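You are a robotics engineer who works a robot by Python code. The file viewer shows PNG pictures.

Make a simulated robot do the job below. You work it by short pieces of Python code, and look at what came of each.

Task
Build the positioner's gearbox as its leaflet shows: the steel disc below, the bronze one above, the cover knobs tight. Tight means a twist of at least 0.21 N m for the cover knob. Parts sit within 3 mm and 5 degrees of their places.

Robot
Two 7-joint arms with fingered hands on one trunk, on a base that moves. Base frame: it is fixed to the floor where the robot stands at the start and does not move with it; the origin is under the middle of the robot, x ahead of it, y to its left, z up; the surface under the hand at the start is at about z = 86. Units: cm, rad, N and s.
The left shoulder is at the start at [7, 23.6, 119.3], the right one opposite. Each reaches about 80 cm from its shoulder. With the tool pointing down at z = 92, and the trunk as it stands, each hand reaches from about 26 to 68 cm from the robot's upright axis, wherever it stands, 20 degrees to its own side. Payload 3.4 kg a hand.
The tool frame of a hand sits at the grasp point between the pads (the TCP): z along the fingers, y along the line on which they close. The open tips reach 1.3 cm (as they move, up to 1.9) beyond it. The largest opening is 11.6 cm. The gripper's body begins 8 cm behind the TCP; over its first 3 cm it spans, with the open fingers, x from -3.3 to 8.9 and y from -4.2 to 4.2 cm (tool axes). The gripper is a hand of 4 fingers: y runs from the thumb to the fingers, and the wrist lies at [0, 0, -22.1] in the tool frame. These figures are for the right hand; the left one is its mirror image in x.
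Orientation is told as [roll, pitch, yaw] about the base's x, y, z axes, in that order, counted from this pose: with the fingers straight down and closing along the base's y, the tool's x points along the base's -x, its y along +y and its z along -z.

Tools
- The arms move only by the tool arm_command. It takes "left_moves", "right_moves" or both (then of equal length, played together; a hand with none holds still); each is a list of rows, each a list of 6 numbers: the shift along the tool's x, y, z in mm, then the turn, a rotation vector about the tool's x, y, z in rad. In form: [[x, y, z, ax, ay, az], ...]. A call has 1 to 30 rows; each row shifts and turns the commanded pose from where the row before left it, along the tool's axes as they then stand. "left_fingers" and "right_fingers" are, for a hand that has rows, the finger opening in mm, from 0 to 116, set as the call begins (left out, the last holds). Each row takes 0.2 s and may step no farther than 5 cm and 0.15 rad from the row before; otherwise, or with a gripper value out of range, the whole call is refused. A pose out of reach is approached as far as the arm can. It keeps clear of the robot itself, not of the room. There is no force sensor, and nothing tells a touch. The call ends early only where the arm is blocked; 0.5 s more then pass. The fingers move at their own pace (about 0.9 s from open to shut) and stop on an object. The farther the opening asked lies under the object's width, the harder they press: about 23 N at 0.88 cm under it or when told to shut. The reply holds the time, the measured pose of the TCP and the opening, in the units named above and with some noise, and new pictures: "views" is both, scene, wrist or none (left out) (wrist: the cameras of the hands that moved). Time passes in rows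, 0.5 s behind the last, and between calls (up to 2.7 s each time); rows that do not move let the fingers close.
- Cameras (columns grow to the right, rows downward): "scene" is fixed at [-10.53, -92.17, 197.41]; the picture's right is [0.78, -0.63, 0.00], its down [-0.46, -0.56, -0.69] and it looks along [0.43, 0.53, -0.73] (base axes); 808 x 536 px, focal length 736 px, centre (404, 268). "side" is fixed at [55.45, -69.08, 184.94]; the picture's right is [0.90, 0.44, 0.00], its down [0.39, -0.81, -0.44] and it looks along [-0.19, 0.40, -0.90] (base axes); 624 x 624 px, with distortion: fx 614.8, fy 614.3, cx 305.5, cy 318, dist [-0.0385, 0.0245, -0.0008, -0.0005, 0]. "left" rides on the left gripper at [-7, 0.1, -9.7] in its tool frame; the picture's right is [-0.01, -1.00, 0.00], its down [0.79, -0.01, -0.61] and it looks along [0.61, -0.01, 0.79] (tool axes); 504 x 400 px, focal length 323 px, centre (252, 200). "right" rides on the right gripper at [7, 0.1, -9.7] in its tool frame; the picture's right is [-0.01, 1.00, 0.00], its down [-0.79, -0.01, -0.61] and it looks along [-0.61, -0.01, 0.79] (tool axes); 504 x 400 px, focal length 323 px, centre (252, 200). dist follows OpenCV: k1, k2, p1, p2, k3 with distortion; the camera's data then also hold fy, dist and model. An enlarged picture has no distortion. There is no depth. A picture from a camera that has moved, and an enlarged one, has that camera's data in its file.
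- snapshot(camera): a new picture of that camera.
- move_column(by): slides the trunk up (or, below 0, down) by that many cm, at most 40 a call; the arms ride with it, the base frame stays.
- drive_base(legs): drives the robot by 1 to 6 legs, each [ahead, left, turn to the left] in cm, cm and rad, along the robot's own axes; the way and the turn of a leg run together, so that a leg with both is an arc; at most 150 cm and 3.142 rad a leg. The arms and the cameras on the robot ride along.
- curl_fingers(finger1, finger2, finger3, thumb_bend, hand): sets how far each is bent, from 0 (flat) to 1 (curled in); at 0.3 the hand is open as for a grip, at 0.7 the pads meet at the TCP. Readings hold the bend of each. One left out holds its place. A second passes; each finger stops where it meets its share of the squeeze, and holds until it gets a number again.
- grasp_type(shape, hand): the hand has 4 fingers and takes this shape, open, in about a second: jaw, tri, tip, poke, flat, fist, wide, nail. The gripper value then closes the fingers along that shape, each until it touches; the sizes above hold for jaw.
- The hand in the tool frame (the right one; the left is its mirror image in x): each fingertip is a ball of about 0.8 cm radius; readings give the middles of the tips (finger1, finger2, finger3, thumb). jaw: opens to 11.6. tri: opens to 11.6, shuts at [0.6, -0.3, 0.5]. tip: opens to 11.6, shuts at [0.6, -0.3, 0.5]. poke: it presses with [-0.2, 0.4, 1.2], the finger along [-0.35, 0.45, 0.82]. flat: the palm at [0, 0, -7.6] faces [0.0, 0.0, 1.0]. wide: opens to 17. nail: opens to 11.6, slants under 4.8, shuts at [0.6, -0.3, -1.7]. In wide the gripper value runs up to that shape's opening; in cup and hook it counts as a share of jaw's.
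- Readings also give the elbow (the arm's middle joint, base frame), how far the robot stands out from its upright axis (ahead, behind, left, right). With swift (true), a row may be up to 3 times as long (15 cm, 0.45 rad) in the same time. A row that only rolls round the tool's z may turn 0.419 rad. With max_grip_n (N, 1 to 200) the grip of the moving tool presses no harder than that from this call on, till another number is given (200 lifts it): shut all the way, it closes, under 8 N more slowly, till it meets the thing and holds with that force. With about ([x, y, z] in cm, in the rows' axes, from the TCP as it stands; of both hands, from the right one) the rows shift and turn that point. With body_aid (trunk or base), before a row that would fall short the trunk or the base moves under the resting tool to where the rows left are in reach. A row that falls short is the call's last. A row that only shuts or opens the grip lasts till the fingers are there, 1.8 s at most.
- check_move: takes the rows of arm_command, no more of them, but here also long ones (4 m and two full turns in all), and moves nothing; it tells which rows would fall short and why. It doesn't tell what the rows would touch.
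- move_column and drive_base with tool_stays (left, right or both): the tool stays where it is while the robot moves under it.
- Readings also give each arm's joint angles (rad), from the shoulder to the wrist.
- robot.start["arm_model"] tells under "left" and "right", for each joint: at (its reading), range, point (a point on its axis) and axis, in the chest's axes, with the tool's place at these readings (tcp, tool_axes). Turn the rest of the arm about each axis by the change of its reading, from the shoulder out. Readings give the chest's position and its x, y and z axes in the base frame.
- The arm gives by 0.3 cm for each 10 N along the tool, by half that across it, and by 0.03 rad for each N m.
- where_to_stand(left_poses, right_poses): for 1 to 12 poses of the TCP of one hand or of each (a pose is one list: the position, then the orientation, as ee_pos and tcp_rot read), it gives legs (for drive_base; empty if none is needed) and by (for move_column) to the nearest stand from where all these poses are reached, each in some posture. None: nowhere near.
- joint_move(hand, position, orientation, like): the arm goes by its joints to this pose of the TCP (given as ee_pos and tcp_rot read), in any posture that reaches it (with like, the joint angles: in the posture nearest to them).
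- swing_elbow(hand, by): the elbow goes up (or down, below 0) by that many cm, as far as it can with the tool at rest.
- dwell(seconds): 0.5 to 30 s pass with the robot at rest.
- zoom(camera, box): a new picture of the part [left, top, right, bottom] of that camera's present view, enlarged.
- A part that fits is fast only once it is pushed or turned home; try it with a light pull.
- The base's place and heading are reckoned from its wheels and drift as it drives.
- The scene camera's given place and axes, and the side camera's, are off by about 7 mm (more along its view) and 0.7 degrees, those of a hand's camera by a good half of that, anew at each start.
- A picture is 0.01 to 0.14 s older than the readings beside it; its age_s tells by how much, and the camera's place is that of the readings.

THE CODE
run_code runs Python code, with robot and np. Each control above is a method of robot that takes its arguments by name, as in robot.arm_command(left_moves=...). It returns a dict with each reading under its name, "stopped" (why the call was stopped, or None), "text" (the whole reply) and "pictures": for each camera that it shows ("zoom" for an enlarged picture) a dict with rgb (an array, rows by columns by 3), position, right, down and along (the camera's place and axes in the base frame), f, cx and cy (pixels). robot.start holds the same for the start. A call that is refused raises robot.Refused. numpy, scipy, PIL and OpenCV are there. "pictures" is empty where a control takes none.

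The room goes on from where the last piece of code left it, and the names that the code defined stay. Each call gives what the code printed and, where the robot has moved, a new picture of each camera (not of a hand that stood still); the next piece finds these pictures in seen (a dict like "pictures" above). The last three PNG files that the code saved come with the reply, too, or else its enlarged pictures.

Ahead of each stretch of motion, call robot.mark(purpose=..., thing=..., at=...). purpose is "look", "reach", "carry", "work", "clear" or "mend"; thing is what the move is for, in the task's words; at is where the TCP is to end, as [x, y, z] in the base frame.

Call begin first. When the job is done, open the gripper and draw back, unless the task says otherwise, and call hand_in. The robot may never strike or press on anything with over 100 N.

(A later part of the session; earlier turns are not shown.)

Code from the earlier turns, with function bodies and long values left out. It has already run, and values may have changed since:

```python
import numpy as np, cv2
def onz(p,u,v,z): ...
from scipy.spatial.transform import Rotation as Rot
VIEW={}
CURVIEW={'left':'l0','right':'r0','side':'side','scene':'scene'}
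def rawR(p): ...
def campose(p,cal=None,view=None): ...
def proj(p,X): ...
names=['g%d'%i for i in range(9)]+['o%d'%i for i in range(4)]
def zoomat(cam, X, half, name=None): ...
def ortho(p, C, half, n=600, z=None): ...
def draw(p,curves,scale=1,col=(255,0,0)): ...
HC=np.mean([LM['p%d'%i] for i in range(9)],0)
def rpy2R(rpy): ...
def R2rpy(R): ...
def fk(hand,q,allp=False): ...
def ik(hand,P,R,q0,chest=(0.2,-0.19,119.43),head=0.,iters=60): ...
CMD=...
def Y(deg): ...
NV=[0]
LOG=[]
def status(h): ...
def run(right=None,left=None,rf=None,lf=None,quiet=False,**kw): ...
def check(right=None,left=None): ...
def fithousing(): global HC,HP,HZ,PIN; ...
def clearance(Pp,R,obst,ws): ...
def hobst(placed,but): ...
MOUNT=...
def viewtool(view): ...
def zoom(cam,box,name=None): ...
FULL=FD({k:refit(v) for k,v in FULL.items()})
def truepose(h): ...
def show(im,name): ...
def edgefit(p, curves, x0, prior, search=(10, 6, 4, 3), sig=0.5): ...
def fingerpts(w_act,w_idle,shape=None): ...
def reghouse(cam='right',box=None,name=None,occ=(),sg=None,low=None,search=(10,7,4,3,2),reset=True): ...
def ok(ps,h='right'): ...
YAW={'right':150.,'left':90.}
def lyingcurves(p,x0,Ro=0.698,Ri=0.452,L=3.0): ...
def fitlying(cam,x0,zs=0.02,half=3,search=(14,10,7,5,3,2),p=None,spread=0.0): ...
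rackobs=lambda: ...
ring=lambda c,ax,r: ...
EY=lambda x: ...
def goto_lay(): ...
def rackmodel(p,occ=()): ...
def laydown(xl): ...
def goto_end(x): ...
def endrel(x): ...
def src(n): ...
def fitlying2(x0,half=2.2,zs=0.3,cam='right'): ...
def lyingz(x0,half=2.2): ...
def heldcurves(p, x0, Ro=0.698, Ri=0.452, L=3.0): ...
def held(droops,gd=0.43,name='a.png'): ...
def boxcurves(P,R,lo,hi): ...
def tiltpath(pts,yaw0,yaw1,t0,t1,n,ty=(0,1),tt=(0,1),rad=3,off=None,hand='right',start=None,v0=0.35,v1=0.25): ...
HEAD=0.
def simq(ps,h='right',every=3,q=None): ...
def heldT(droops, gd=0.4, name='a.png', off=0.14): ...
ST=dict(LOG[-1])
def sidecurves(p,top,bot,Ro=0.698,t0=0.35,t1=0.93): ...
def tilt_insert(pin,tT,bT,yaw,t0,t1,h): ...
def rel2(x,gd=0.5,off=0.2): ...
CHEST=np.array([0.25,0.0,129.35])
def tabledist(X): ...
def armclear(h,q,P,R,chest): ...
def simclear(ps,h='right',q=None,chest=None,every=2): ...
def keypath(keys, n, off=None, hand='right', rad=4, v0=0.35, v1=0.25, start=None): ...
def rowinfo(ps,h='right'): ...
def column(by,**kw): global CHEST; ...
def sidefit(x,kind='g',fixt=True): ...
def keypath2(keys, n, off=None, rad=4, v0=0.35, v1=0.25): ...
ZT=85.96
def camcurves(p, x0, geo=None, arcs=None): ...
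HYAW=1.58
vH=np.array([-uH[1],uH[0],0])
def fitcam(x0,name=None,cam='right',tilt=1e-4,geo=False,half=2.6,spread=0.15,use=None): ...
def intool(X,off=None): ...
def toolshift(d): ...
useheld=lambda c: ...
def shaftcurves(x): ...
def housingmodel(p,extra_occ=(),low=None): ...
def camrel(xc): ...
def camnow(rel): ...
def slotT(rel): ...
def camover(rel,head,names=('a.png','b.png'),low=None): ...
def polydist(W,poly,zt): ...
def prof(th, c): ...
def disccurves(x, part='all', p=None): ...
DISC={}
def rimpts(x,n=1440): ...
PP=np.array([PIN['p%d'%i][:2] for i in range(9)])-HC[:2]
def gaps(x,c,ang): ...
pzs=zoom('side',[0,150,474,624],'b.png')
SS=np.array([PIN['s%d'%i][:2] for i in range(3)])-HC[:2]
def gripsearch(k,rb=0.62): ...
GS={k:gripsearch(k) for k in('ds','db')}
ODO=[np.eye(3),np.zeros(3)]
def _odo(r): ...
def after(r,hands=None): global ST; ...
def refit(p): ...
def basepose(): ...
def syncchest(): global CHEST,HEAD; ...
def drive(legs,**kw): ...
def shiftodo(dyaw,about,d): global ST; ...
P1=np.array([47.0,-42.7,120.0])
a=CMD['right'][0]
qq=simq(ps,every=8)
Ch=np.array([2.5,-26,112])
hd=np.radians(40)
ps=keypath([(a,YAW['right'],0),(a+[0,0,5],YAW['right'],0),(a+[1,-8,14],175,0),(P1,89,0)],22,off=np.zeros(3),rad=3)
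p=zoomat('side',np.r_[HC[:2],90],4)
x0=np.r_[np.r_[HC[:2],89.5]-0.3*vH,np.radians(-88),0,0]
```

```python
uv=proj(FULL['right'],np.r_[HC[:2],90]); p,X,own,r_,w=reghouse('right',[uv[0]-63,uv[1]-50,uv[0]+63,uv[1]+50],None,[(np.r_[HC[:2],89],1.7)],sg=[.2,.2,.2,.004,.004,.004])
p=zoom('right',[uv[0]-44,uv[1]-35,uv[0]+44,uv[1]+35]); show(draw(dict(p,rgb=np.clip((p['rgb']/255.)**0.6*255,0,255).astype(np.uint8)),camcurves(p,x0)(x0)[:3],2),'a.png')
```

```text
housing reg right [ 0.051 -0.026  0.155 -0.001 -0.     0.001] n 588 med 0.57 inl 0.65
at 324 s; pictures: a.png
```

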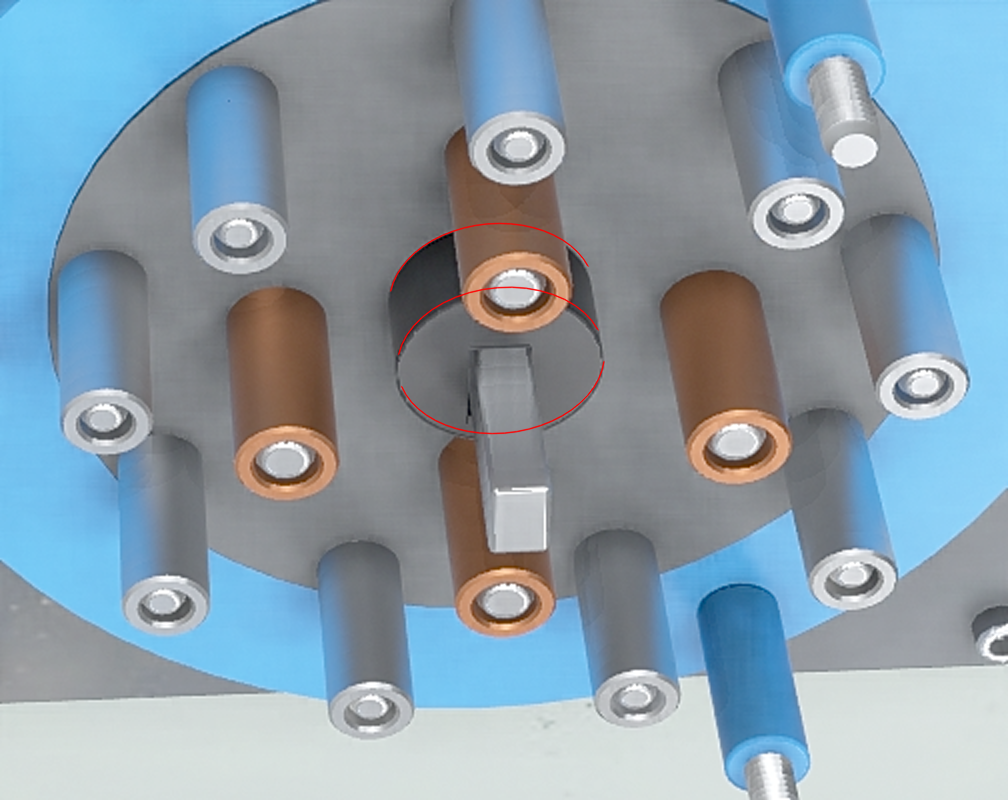

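```python
cab=[onz(pzs,*uv,0).round(0) for uv in[(152,75),(88,165),(165,168)]]; print(cab); assert max(c[0] for c in cab[:2])<-36
drive([[-7.1,-26.1,0.698]])
print(ST['stands out'],ST['left_elbow'],ST['right_elbow'])
```

```text
[array([-66.,  22.,   0.]), array([-64., -10.,   0.]), array([-46.,  -1.,   0.])]
stopped None [2.22, -26.57, 0.705]
right t 327.0 pos [ 65.79 -28.55 120.11] rpy [0.0, 0.002, 2.253] err [0.07 0.69 0.11] [-0.002 -0.001 -0.003] w 11.53 stop None
   tips [[1.89, 6.63, 0.41], [-1.93, 6.66, 0.52], [-1.92, -6.64, 0.48], [1.84, -6.56, 0.4]] q [1.648, 1.251, -1.346, 1.555, -1.553, 1.868, 0.328] chest [2.56, -26.08, 131.84]
left t 327.0 pos [ 21.49  12.3  127.52] rpy [-0.001, 0.002, 2.274] err [-0.29  0.52 -0.08] [-0.001 -0.002  0.   ] w 11.6 stop None
   tips [[-1.89, 6.61, 0.47], [1.81, 6.52, 0.55], [1.91, -6.64, 0.52], [-1.85, -6.55, 0.53]] q [2.18, 0.857, -1.686, 1.939, -1.077, 1.744, 1.105] chest [2.56, -26.08, 131.84]
[54.6, 26.3, 48.9, 54.8] [-7.2, 21.3, 143.3] [47.6, -51.8, 133.5]
at 327 s; pictures: scene, right, left, side
```

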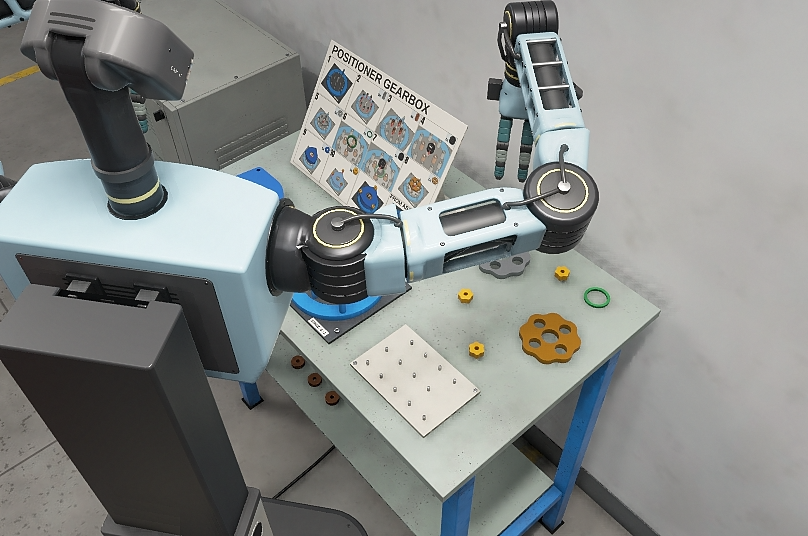

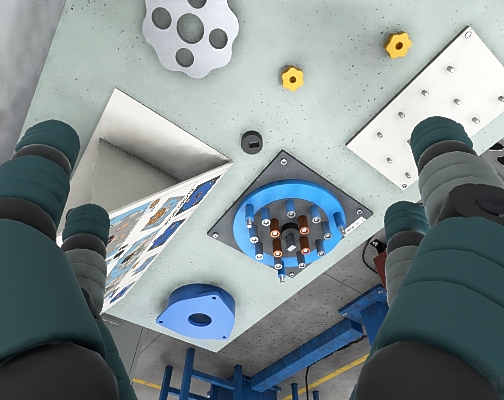

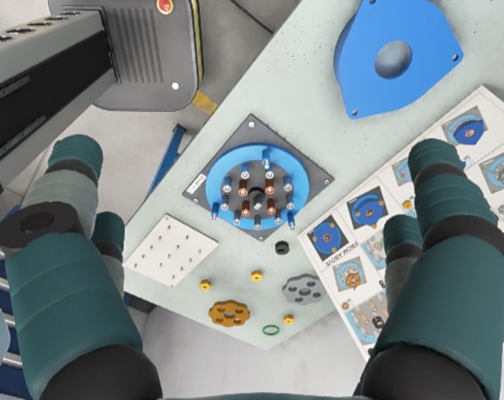

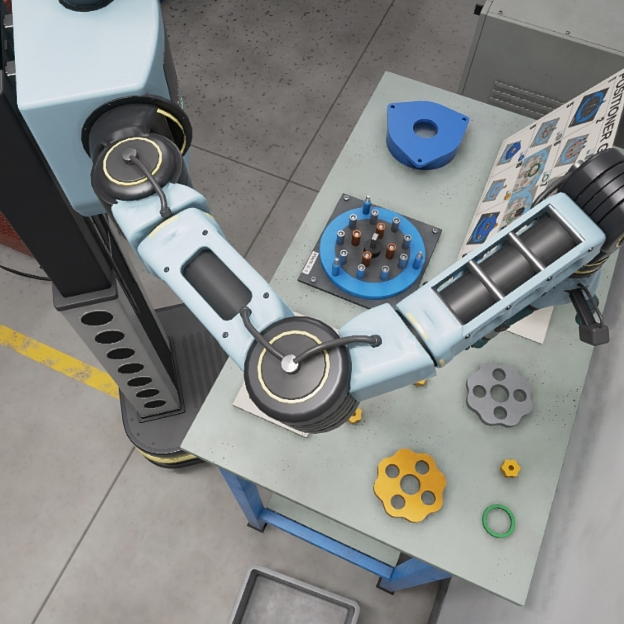

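```python
for h in CMD: CMD[h]=(CMD[h][0]+[-0.05,0.57,0],CMD[h][1])
column(-20); syncchest()
def regshift(cam,half=11,name=None,occ=(),low=None,search=(25,16,10,7,4,3,2),sg=(.7,.7,.7,.01,.01,.01)):
    P0,R0=truepose(cam) if CURVIEW[cam] not in VIEW else (VIEW.pop(CURVIEW[cam]) is None or truepose(cam))
    F=FULL[cam]; uv=proj(F,np.r_[HC[:2],90]); o,R=campose(F); h=half*F['f']/((np.r_[HC[:2],90]-o)@R)[2]; w=h*1.26
    u=np.clip(uv[0],w,504-w); v=np.clip(uv[1],h,400-h); box=[u-w,v-h,u+w,v+h] if h<200 else [0,0,504,400]
    reghouse(cam,box,name,occ,sg=sg,low=low,search=search)
    P1,R1=truepose(cam); D=R1@R0.T; Hc=np.r_[HC[:2],90]; dH=Hc-(P0+D.T@(Hc-P1))
    print(cam,'shift at housing',dH.round(3),'rot',Rot.from_matrix(D).as_rotvec().round(4),'tcp shift',(P1-P0).round(3)); return dH,Rot.from_matrix(D).as_rotvec()
occ=[(np.r_[HC[:2],89],1.7)]
r1=regshift('right',name='a.png',occ=occ); r2=regshift('left',name='b.png',occ=occ)
```

```text
stopped None [2.53, -26.18, 112.0]
right t 329.9 pos [ 65.78 -28.54 100.23] rpy [0.002, 0.002, 2.253] err [0.11 0.13 0.23] [-0.003  0.    -0.003] w 11.53 stop None
   tips [[1.89, 6.63, 0.41], [-1.93, 6.66, 0.52], [-1.92, -6.64, 0.48], [1.84, -6.56, 0.4]] q [1.644, 1.25, -1.344, 1.552, -1.555, 1.866, 0.326] chest [2.53, -26.18, 112.0]
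left t 329.9 pos [ 21.58  12.32 107.72] rpy [-0.001, 0.002, 2.274] err [-0.15 -0.03  0.12] [-0.001 -0.002  0.   ] w 11.6 stop None
   tips [[-1.89, 6.61, 0.47], [1.81, 6.52, 0.55], [1.91, -6.64, 0.52], [-1.85, -6.55, 0.53]] q [2.176, 0.855, -1.686, 1.937, -1.077, 1.744, 1.105] chest [2.53, -26.18, 112.0]
housing reg right [ 0.277  0.108 -0.052  0.003 -0.001  0.003] n 519 med 0.65 inl 0.57
right shift at housing [-0.134 -0.087 -0.005] rot [-0.003  -0.0012 -0.0036] tcp shift [-0.219 -0.144  0.086]
housing reg left [-0.043 -0.093  0.049 -0.001 -0.001  0.004] n 589 med 0.55 inl 0.68
left shift at housing [-0.103 -0.059 -0.072] rot [ 0.0008 -0.0018 -0.0035] tcp shift [-0.063 -0.005 -0.09 ]
at 330 s; pictures: scene, right, left, side, a.png, b.png
```

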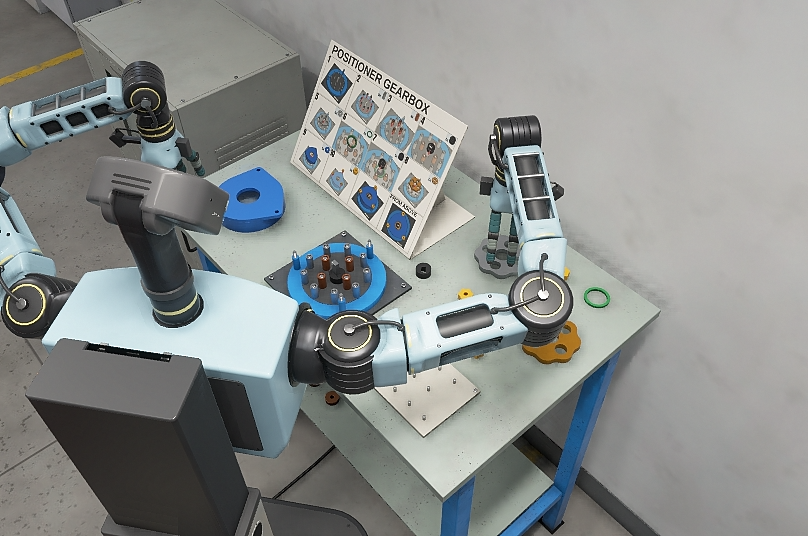

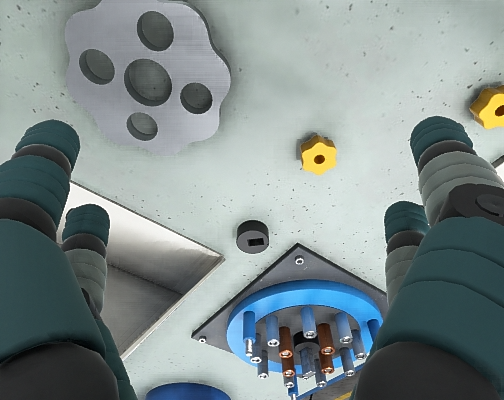

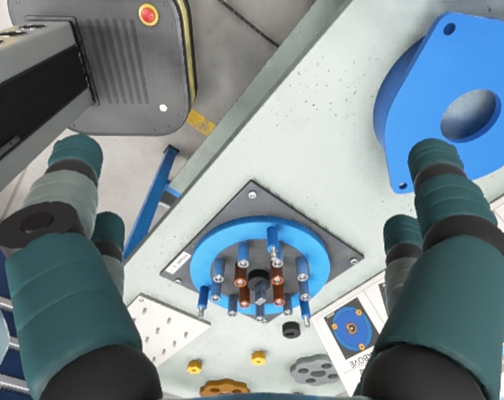

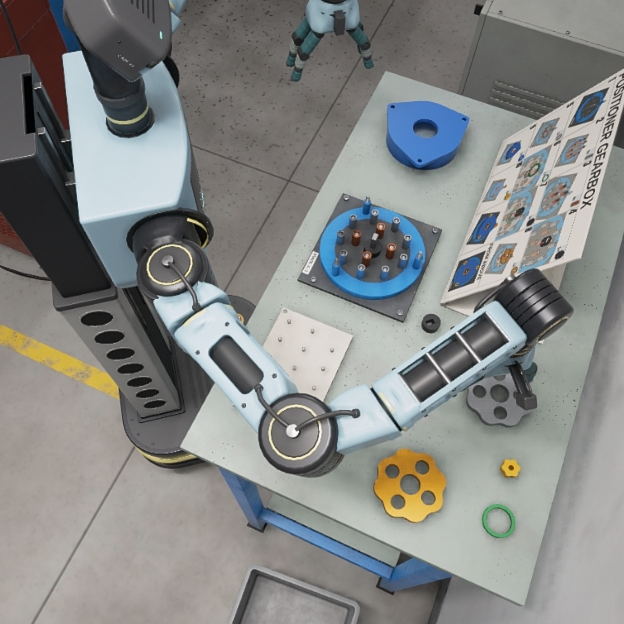

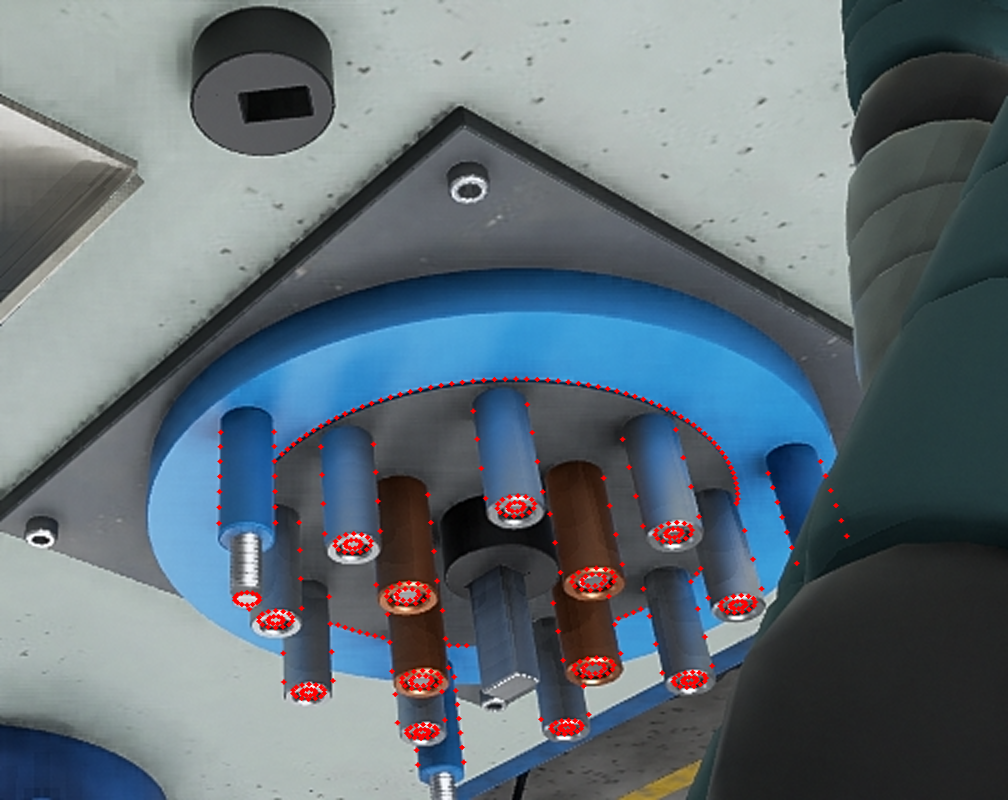

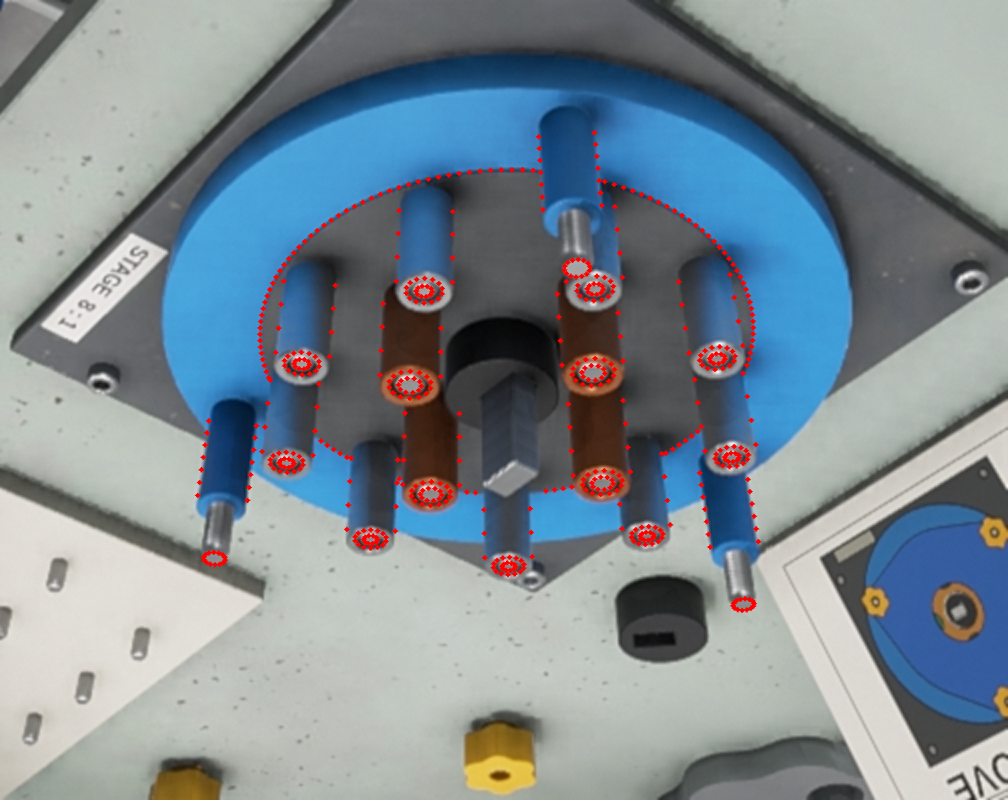

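```python
shiftodo(-0.0035,np.r_[HC[:2],0],[-0.12,-0.07,0])
def relclear(k,yaw,s,ys,yopen=6.62):
    sg=-1 if k=='ds' else 1; c=sg*0.3*vH[:2]; R=Y(yaw); ex,ey=R[:2,0],R[:2,1]; O=c-s*ex; out=[]
    for fx,y0 in zip((1.9,-1.9,-1.9,1.9),ys):
        W=np.array([O+fx*ex+ey*y for y in np.linspace(y0,np.sign(y0)*yopen,8)])
        out.append((np.linalg.norm(W[:,None]-PP[None],axis=2).min()-1.5,np.linalg.norm((W+ey*np.sign(y0)*0.2)[:,None]-SS[None],axis=2).min()-1.7))
    return np.round(np.min(out,0),2)
for k,yaws,ss in(('ds',(72,111,32),(1.0,1.1,1.2,1.3,1.4)),('db',(92,131,52),(-1.1,-1.2,-1.3,-1.4))):
    g=GS[k]
    for yw in yaws:
        for s in ss:
            i=np.argmin(np.abs(g[:,0]-yw)+np.abs(g[:,1]-s)); print(k,g[i].round(2).tolist(),relclear(k,yw,s,g[i,8:]))
```

```text
ds [72.0, 1.0, 0.11, 0.6, 26.85, -7.46, -7.71, 16.95, 6.07, 5.08, -5.32, -6.23] [-0.   -0.51]
ds [72.0, 1.1, 0.19, 0.6, 23.56, -7.43, -9.18, 13.97, 6.13, 5.07, -5.31, -6.26] [ 0.1  -0.53]
ds [72.0, 1.2, 0.27, 0.62, 21.92, -7.74, -12.32, 12.46, 6.16, 5.06, -5.29, -6.28] [ 0.2  -0.54]
ds [72.0, 1.3, 0.39, 0.64, 18.7, -8.98, -13.96, 9.37, 6.2, 5.05, -5.27, -6.3] [ 0.3  -0.54]
ds [72.0, 1.4, 0.39, 0.68, 15.6, -10.96, -17.25, 7.78, 6.24, 5.02, -5.23, -6.31] [ 0.34 -0.53]
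ds [111.0, 1.0, 0.07, 0.75, 15.64, -7.54, -7.97, 26.68, 6.24, 5.33, -5.08, -6.07] [-0.02  0.46]
ds [111.0, 1.1, 0.16, 0.81, 14.14, -9.01, -7.51, 23.39, 6.26, 5.32, -5.07, -6.13] [0.08 0.54]
ds [111.0, 1.2, 0.27, 0.84, 11.1, -12.15, -7.92, 21.75, 6.29, 5.29, -5.05, -6.16] [0.18 0.62]
ds [111.0, 1.3, 0.39, 0.92, 9.54, -13.79, -9.15, 18.53, 6.3, 5.28, -5.04, -6.21] [0.28 0.7 ]
ds [111.0, 1.4, 0.32, 0.96, 6.35, -17.08, -11.13, 16.96, 6.32, 5.24, -5.01, -6.23] [0.32 0.78]
ds [32.0, 1.0, 0.26, 1.18, 32.26, -30.41, -13.88, 7.91, 5.86, 4.96, -5.49, -6.28] [0.13 0.61]
ds [32.0, 1.1, 0.33, 1.08, 31.02, -23.49, -15.47, 6.28, 5.92, 4.91, -5.47, -6.29] [0.23 0.56]
ds [32.0, 1.2, 0.43, 0.97, 29.04, -18.77, -18.57, 3.05, 5.98, 4.88, -5.43, -6.3] [0.33 0.52]
ds [32.0, 1.3, 0.36, 0.87, 26.46, -15.03, -20.08, 1.46, 6.04, 4.85, -5.41, -6.3] [0.34 0.48]
ds [32.0, 1.4, 0.24, 0.82, 24.99, -12.8, -23.05, -1.63, 6.07, 4.82, -5.36, -6.3] [0.23 0.44]
db [92.0, -1.1, 0.15, 0.67, 7.58, -17.44, -19.61, 7.33, 5.21, 6.22, -6.19, -5.17] [0.08 0.41]
db [92.0, -1.2, 0.22, 0.56, 8.82, -15.97, -16.6, 8.41, 5.2, 6.24, -6.23, -5.16] [0.18 0.35]
db [92.0, -1.3, 0.36, 0.51, 11.67, -13.04, -15.13, 11.03, 5.17, 6.28, -6.25, -5.14] [0.28 0.3 ]
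db [92.0, -1.4, 0.38, 0.42, 13.23, -11.56, -12.21, 12.51, 5.16, 6.29, -6.28, -5.13] [0.34 0.26]
db [131.0, -1.1, 0.28, 1.18, 12.87, -28.81, -10.52, 12.99, 4.97, 6.01, -6.28, -5.4] [ 0.14 -0.28]
db [131.0, -1.2, 0.35, 1.13, 10.53, -25.77, -7.24, 14.64, 4.95, 6.07, -6.3, -5.38] [ 0.24 -0.29]
db [131.0, -1.3, 0.43, 1.0, 10.0, -22.5, -5.58, 17.84, 4.93, 6.13, -6.31, -5.34] [ 0.34 -0.3 ]
db [131.0, -1.4, 0.3, 0.94, 10.36, -20.84, -2.27, 19.39, 4.91, 6.16, -6.32, -5.32] [ 0.29 -0.3 ]
db [52.0, -1.1, 0.28, 0.68, 13.16, -10.35, -27.49, 11.73, 5.39, 6.28, -6.04, -4.97] [0.15 0.52]
db [52.0, -1.2, 0.35, 0.74, 14.8, -8.73, -25.93, 10.36, 5.37, 6.29, -6.07, -4.96] [0.25 0.6 ]
db [52.0, -1.3, 0.43, 0.86, 18.01, -5.42, -22.66, 9.84, 5.33, 6.31, -6.13, -4.94] [0.35 0.69]
db [52.0, -1.4, 0.36, 0.92, 19.56, -3.76, -21.01, 10.2, 5.31, 6.32, -6.16, -4.92] [0.31 0.79]
at 330 s; pictures: none, as the robot has not moved
```

```python
import inspect
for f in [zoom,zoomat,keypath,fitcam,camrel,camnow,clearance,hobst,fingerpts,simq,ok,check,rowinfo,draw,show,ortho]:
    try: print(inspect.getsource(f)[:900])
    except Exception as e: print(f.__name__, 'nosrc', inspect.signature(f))
status('right'); status('left'); print(CMD['right'],YAW)
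print(DISC)
r=robot.snapshot(camera='side'); 
from PIL import Image
Image.fromarray(r['pictures']['side']['rgb']).save('s1.png')
r=robot.snapshot(camera='right'); Image.fromarray(r['pictures']['right']['rgb']).save('s2.png')
r=robot.snapshot(camera='scene'); Image.fromarray(r['pictures']['scene']['rgb']).save('s3.png')
```

```text
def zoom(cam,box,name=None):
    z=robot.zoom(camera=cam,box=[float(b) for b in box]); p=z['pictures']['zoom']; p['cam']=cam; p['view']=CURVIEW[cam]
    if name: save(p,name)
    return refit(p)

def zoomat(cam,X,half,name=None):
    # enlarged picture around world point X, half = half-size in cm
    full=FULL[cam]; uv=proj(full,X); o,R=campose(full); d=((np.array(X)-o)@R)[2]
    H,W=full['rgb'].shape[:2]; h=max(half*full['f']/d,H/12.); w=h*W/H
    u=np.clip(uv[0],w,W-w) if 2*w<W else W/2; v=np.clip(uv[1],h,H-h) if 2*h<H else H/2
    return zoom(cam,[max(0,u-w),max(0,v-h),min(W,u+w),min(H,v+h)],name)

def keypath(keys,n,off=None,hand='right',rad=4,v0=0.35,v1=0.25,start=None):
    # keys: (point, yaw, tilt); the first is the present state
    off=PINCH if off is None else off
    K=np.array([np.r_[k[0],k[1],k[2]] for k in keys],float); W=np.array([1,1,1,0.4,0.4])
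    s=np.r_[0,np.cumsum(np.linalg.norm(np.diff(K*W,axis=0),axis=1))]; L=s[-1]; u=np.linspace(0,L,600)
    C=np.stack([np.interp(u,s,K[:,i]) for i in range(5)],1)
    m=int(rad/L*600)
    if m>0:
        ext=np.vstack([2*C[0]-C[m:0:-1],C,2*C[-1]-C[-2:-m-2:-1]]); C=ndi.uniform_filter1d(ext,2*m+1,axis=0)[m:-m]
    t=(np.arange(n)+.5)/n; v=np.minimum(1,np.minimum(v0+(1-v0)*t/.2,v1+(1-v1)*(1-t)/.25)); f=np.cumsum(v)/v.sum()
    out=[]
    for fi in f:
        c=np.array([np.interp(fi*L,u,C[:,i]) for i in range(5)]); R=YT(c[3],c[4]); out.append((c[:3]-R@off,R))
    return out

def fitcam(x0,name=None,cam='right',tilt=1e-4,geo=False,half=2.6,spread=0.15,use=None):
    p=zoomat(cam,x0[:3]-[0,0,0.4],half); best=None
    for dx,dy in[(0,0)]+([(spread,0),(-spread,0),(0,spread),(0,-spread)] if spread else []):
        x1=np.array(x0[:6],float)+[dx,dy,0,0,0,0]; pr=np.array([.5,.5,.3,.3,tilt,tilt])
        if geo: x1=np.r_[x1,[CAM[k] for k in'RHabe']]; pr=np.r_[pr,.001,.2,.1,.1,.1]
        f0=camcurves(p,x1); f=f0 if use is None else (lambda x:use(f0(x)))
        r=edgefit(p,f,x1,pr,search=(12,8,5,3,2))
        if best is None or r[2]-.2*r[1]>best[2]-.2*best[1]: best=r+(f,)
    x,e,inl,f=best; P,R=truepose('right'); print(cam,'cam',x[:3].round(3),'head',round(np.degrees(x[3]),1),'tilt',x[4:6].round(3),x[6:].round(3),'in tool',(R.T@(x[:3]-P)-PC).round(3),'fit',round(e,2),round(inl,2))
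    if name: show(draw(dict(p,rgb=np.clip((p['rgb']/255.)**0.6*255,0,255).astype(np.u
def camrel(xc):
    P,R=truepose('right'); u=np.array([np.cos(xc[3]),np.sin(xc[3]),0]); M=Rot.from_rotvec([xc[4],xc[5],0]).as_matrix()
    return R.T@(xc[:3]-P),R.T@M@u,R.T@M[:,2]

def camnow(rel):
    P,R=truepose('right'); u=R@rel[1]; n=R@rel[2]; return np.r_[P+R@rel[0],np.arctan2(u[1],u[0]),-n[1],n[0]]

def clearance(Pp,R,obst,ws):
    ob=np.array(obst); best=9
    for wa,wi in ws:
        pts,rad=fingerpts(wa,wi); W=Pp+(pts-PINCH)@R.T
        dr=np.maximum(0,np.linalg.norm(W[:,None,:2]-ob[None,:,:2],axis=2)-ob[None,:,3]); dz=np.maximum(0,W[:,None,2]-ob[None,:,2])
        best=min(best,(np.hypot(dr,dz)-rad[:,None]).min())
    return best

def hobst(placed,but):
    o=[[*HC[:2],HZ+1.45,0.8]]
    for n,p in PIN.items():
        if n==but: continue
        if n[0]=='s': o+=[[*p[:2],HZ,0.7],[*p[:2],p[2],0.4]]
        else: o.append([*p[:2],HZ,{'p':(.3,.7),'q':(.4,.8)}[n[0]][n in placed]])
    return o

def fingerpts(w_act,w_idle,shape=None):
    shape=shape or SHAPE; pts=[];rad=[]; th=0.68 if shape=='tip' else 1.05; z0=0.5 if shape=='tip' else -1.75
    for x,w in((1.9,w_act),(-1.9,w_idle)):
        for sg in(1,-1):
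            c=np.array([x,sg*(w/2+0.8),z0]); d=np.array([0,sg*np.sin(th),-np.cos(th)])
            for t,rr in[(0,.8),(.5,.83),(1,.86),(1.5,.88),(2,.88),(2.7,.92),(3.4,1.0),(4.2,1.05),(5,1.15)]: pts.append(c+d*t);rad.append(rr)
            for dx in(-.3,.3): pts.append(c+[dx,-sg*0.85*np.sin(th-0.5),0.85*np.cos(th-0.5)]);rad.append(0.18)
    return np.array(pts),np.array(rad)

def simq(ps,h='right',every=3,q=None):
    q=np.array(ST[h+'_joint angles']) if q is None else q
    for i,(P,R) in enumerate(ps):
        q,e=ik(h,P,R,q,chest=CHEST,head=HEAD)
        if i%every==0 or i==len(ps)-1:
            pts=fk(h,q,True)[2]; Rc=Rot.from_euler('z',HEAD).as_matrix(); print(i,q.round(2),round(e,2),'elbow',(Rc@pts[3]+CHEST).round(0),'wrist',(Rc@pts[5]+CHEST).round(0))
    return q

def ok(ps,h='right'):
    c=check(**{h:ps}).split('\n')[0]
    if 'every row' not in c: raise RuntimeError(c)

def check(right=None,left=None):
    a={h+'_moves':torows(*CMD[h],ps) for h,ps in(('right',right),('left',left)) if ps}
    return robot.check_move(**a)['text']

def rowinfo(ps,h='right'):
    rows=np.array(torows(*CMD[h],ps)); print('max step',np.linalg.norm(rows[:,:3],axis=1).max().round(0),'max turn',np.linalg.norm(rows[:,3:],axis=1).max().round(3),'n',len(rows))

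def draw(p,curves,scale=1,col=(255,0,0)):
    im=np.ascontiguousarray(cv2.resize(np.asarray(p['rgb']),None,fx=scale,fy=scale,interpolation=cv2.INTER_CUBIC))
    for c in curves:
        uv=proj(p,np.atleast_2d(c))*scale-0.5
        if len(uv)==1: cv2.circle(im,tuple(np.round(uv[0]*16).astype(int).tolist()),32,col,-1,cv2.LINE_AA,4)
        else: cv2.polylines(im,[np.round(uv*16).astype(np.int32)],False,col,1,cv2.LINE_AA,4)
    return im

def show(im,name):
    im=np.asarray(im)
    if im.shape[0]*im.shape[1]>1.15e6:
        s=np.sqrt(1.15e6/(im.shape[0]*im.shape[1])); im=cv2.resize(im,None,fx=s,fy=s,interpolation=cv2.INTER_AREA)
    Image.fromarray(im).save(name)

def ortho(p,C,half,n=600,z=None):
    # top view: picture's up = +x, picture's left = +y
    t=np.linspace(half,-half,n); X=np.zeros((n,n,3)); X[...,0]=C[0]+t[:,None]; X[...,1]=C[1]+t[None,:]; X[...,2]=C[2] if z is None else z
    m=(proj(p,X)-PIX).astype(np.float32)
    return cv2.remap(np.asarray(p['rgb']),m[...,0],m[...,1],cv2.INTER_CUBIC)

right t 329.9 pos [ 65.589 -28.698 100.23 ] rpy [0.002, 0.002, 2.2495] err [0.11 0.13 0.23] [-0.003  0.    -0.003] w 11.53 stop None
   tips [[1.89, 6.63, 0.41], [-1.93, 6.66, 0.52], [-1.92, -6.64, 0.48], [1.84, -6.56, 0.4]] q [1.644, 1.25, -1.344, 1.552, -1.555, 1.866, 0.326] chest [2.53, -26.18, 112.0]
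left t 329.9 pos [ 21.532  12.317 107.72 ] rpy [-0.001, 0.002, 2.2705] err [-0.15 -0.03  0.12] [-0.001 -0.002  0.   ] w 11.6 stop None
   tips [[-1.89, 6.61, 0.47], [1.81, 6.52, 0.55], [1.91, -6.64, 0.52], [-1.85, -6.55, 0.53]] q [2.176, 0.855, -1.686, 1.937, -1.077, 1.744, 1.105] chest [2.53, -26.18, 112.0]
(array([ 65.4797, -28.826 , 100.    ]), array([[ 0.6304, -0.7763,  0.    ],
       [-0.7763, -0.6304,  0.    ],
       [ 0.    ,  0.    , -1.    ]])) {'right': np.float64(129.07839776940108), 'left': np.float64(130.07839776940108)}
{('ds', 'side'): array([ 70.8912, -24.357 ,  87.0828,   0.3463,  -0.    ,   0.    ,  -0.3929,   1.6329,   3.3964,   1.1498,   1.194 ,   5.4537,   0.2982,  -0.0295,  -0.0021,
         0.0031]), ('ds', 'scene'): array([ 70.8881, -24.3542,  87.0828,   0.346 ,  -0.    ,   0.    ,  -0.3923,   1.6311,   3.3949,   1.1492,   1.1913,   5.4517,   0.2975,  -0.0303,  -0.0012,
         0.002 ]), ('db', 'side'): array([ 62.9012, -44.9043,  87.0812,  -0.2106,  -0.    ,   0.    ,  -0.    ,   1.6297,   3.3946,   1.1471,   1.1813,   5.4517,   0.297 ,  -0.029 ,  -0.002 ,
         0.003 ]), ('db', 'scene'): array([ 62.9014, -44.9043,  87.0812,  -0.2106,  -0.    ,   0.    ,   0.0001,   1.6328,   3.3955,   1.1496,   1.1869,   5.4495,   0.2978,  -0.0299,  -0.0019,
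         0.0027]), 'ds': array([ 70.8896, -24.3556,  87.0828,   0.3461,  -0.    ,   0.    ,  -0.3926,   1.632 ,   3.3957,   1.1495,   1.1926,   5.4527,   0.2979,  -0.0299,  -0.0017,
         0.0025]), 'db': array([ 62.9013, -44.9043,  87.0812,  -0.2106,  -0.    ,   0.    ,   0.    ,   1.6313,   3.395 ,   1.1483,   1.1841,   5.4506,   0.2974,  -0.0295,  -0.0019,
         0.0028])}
at 330 s; pictures: s1.png, s2.png, s3.png
```

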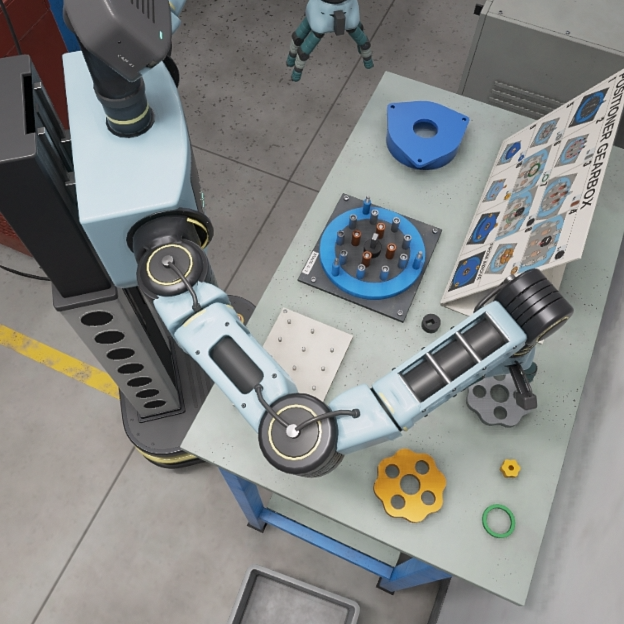

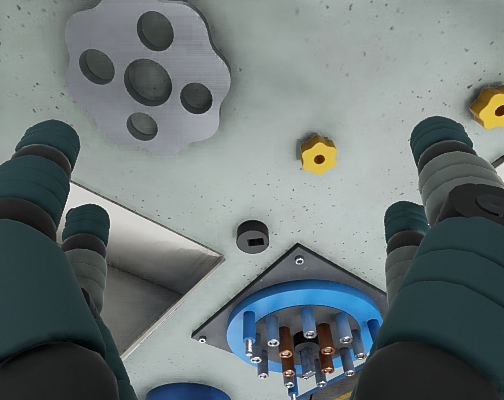

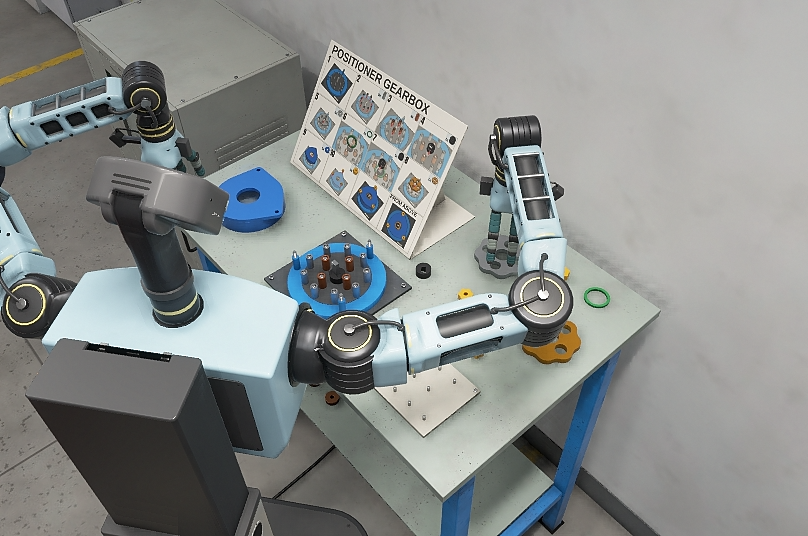

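```python
xd=DISC['ds']; Cd=xd[:3].copy()
yawp=111+np.degrees(xd[3])-HYAW; print(yawp)
Rp=Y(yawp); Pg=Cd-Rp@np.array([1.3,0,0]); Pg[2]=ZT+1.0+0.5
print(Pg,ZT)
robot.mark(purpose='reach',thing='steel disc',at=[float(v) for v in Pg])
r=robot.grasp_type(shape='wide',hand='right'); after(r); status('right')
Z3=np.zeros(3)
Ph=Pg+[-0.1,-0.1,3.0]
ps=keypath([(CMD['right'][0],YAW['right'],0),(Ph+[0,0,4],yawp,0),(Ph,yawp,0)],9,off=Z3,rad=3); rowinfo(ps); ok(ps)
run(right=ps,rf=126); YAW['right']=yawp
```

```text
129.2516574936293
[ 70.0671 -23.3489  87.46  ] 85.96
right t 330.8 pos [ 65.629 -28.698 100.07 ] rpy [0.0, 0.002, 2.2495] err [0.15 0.13 0.07] [-0.002 -0.001 -0.003] w 16.9 stop None
   tips [[1.93, 9.33, -1.41], [-1.89, 9.31, -1.17], [-1.89, -9.32, -1.22], [1.83, -9.44, -1.25]] q [1.642, 1.25, -1.344, 1.552, -1.555, 1.864, 0.326] chest [2.49, -26.2, 112.02]
max step 17.0 max turn 0.001 n 9
right t 334.0 pos [ 70.068 -23.313  90.46 ] rpy [0.0, 0.002, 2.2495] err [ 0.1   0.14 -0.  ] [-0.002 -0.001 -0.006] w 12.76 stop None
   tips [[1.9, 6.96, 0.24], [-1.85, 7.15, 0.2], [-1.88, -7.17, 0.15], [1.96, -7.07, 0.17]] q [1.478, 1.031, -1.407, 1.276, -1.644, 1.637, 0.257] chest [2.51, -26.17, 112.02]
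at 334 s; pictures: scene, right, side
```

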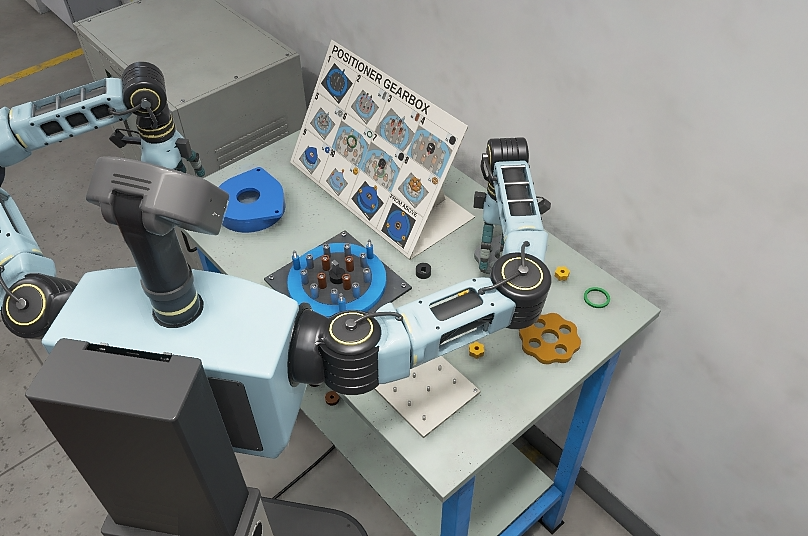

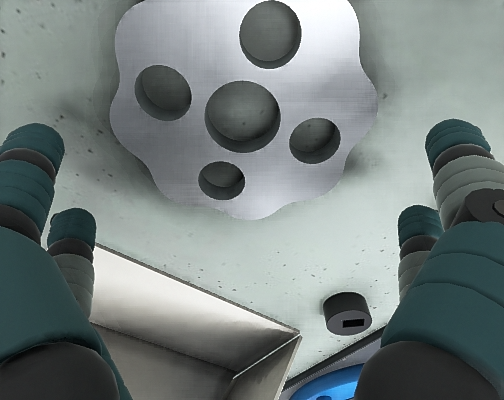

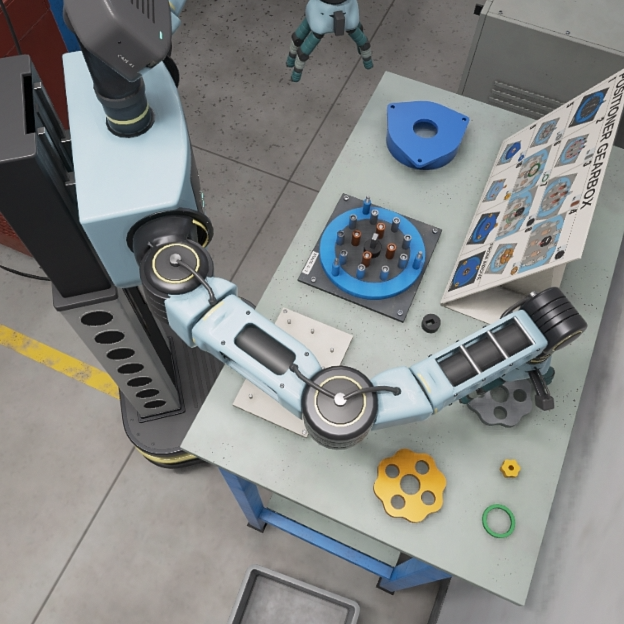

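```python
def fitdisc(x0,name=None,cam='right',tilt=1e-4,box=None,parts=(0,1,2,3,4,5),search=(16,10,6,4,3,2),pr=None,keep=None):
    p=zoom(cam,box) if box is not None else zoomat(cam,x0[:3],6.5)
    x0=np.array(x0,float)
    def cv(x):
        cs=disccurves(np.r_[x,x0[6:]]); cs=[cs[i] for i in parts]
        return cs if keep is None else keep(cs)
    x,e,inl=edgefit(p,cv,x0[:6],np.array([.5,.5,.5,.2,tilt,tilt]) if pr is None else np.array(pr),search=search)
    P,R=truepose('right'); xx=np.r_[x,x0[6:]]
    print(cam,'disc',x[:3].round(3),'head',np.degrees(x[3]).round(2),'tilt',x[4:6].round(4),'in tool',(R.T@(x[:3]-P)).round(3),'rel yaw',(np.degrees(np.arctan2(R[1,1],R[0,1])-np.pi/2-x[3])%90).round(2),'fit',round(e,2),round(inl,2))
    if name: show(draw(p,cv(x),2),name)
    return xx
print(list(FULL), CURVIEW)
FULL['right']=refit(dict(seen['right'],cam='right',view=CURVIEW['right'])) if 'right' not in FULL else FULL['right']
xs=fitdisc(DISC['ds'],'a.png',box=[84,0,404,254],tilt=0.01)
print(truepose('right'))
```

```text
['side', 'scene'] {'left': 'l172', 'right': 'r172', 'side': 'side', 'scene': 'scene'}
right disc [ 71.051 -24.281  86.96 ] head 19.88 tilt [ 0.0004 -0.0009] in tool [ 1.365 -0.157  3.502] rel yaw 19.01 fit 0.09 0.88
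(array([ 70.068, -23.313,  90.46 ]), array([[ 0.6278, -0.7783,  0.001 ],
       [-0.7783, -0.6278, -0.0012],
       [ 0.0016, -0.    , -1.    ]]))
at 334 s; pictures: a.png
```

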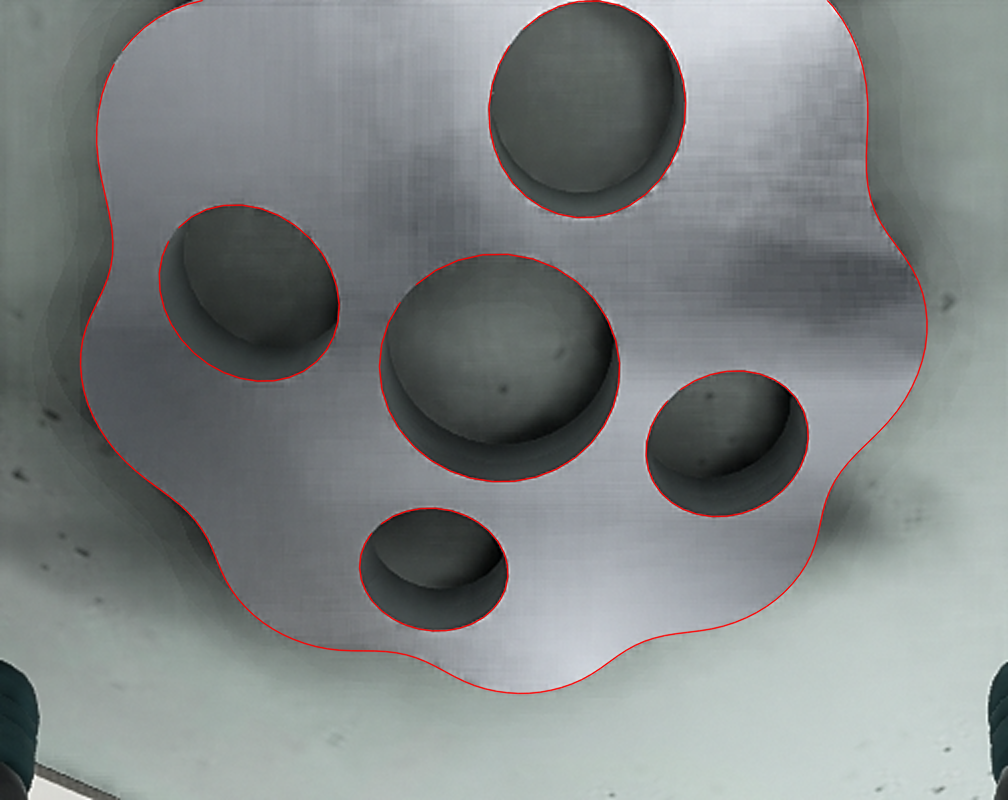

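```python
P0,R0=CMD['right']; yawp=YAW['right']+0.4
Pn=P0+R0@np.array([0.065,-0.157,3.28])
ps=keypath([(P0,YAW['right'],0),(P0+R0@np.array([0.065,-0.157,1.2]),yawp,0),(Pn,yawp,0)],5,off=Z3,rad=0.5,v0=.6,v1=.3)
run(right=ps,rf=123); YAW['right']=yawp
```

```text
Traceback (most recent call last):
  File "code179", line 4, in <module>
    run(right=ps,rf=123); YAW['right']=yawp
    ~~~^^^^^^^^^^^^^^^^^
  File "code17", line 63, in run
    r=robot.arm_command(**a,**kw); after(r)
Refused: row 1 steps farther than a row can; nothing moved
at 334 s; pictures: scene, side
```

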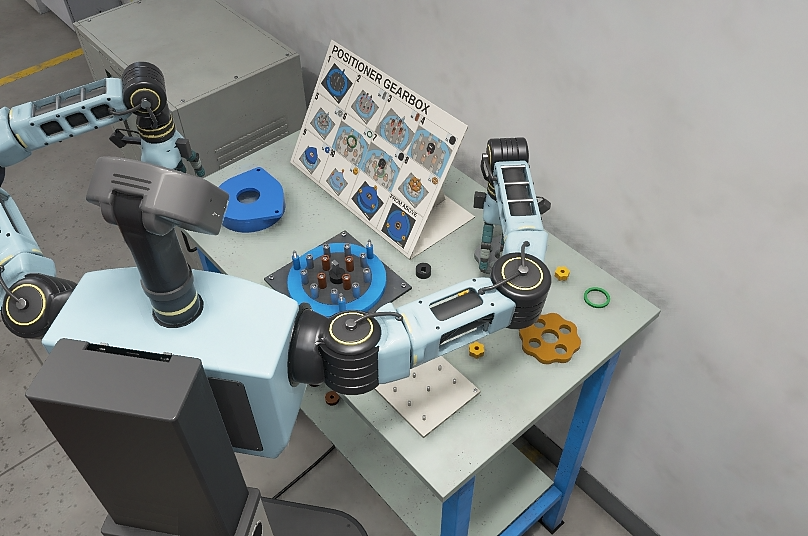

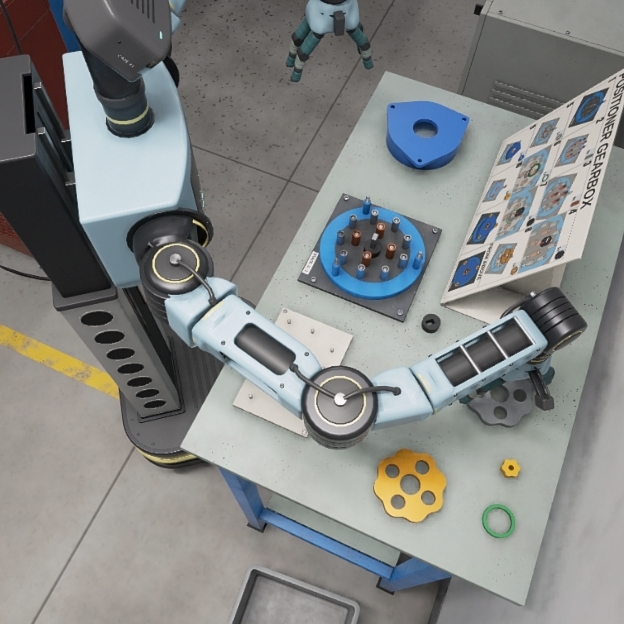

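```python
def fresh(h='right'):
    if h in seen and h not in FULL: FULL[h]=refit(dict(seen[h],cam=h,view=CURVIEW[h]))
    if h not in FULL:
        p=robot.snapshot(camera=h)['pictures'][h]; FULL[h]=refit(dict(p,cam=h,view=CURVIEW[h]))
fresh()
xs=fitdisc(xs,'a.png',box=[42,0,462,333],tilt=0.01,parts=(0,1,2,3,4))
```

```text
right disc [ 70.773 -24.603  86.477] head 20.31 tilt [0.022  0.0542] in tool [1.44  0.261 3.985] rel yaw 18.58 fit 0.54 0.57
at 334 s; pictures: a.png
```

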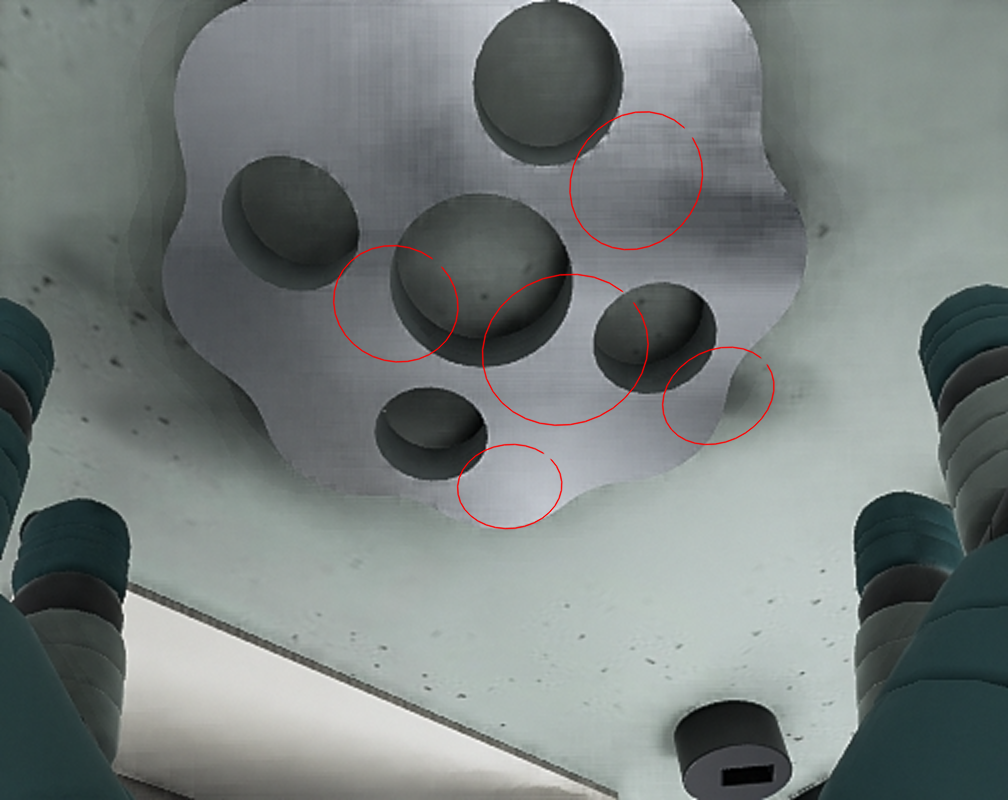

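```python
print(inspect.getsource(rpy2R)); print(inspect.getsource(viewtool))
R0=np.diag([-1.,1.,-1.])
print(Y(YAW['right']),CMD['right'])
import types
used=set()
for k,f in list(globals().items()):
    if isinstance(f,types.FunctionType) and f.__globals__ is globals():
        def names(c):
            s=set(c.co_names)
            for cc in c.co_consts:
                if isinstance(cc,types.CodeType): s|=names(cc)
            return s
        used|=names(f.__code__)
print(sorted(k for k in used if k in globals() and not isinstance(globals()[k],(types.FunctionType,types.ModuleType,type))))
FULL.pop('right'); fresh()
xs=fitdisc(DISC['ds'],'a.png',box=[84,0,404,254],tilt=0.01)
```

```text
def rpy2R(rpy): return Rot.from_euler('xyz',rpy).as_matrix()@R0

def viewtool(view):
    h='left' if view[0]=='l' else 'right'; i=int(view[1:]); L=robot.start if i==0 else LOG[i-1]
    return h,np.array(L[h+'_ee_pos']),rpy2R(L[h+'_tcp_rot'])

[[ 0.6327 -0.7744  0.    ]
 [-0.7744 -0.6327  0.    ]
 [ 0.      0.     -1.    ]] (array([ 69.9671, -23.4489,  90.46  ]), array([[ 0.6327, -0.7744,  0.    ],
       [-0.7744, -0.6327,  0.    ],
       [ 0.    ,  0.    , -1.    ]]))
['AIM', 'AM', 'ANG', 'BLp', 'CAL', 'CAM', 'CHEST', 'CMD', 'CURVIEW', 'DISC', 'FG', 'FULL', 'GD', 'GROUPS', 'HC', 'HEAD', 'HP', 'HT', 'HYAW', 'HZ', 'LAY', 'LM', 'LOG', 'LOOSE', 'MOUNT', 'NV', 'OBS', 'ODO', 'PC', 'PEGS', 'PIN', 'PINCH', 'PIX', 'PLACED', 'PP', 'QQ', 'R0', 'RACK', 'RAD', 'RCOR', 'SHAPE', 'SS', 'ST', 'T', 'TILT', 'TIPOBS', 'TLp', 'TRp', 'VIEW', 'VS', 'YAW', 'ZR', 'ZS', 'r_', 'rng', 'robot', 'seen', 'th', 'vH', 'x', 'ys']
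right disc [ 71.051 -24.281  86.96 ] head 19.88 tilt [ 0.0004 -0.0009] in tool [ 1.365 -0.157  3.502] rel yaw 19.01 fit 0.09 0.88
at 334 s; pictures: a.png
```

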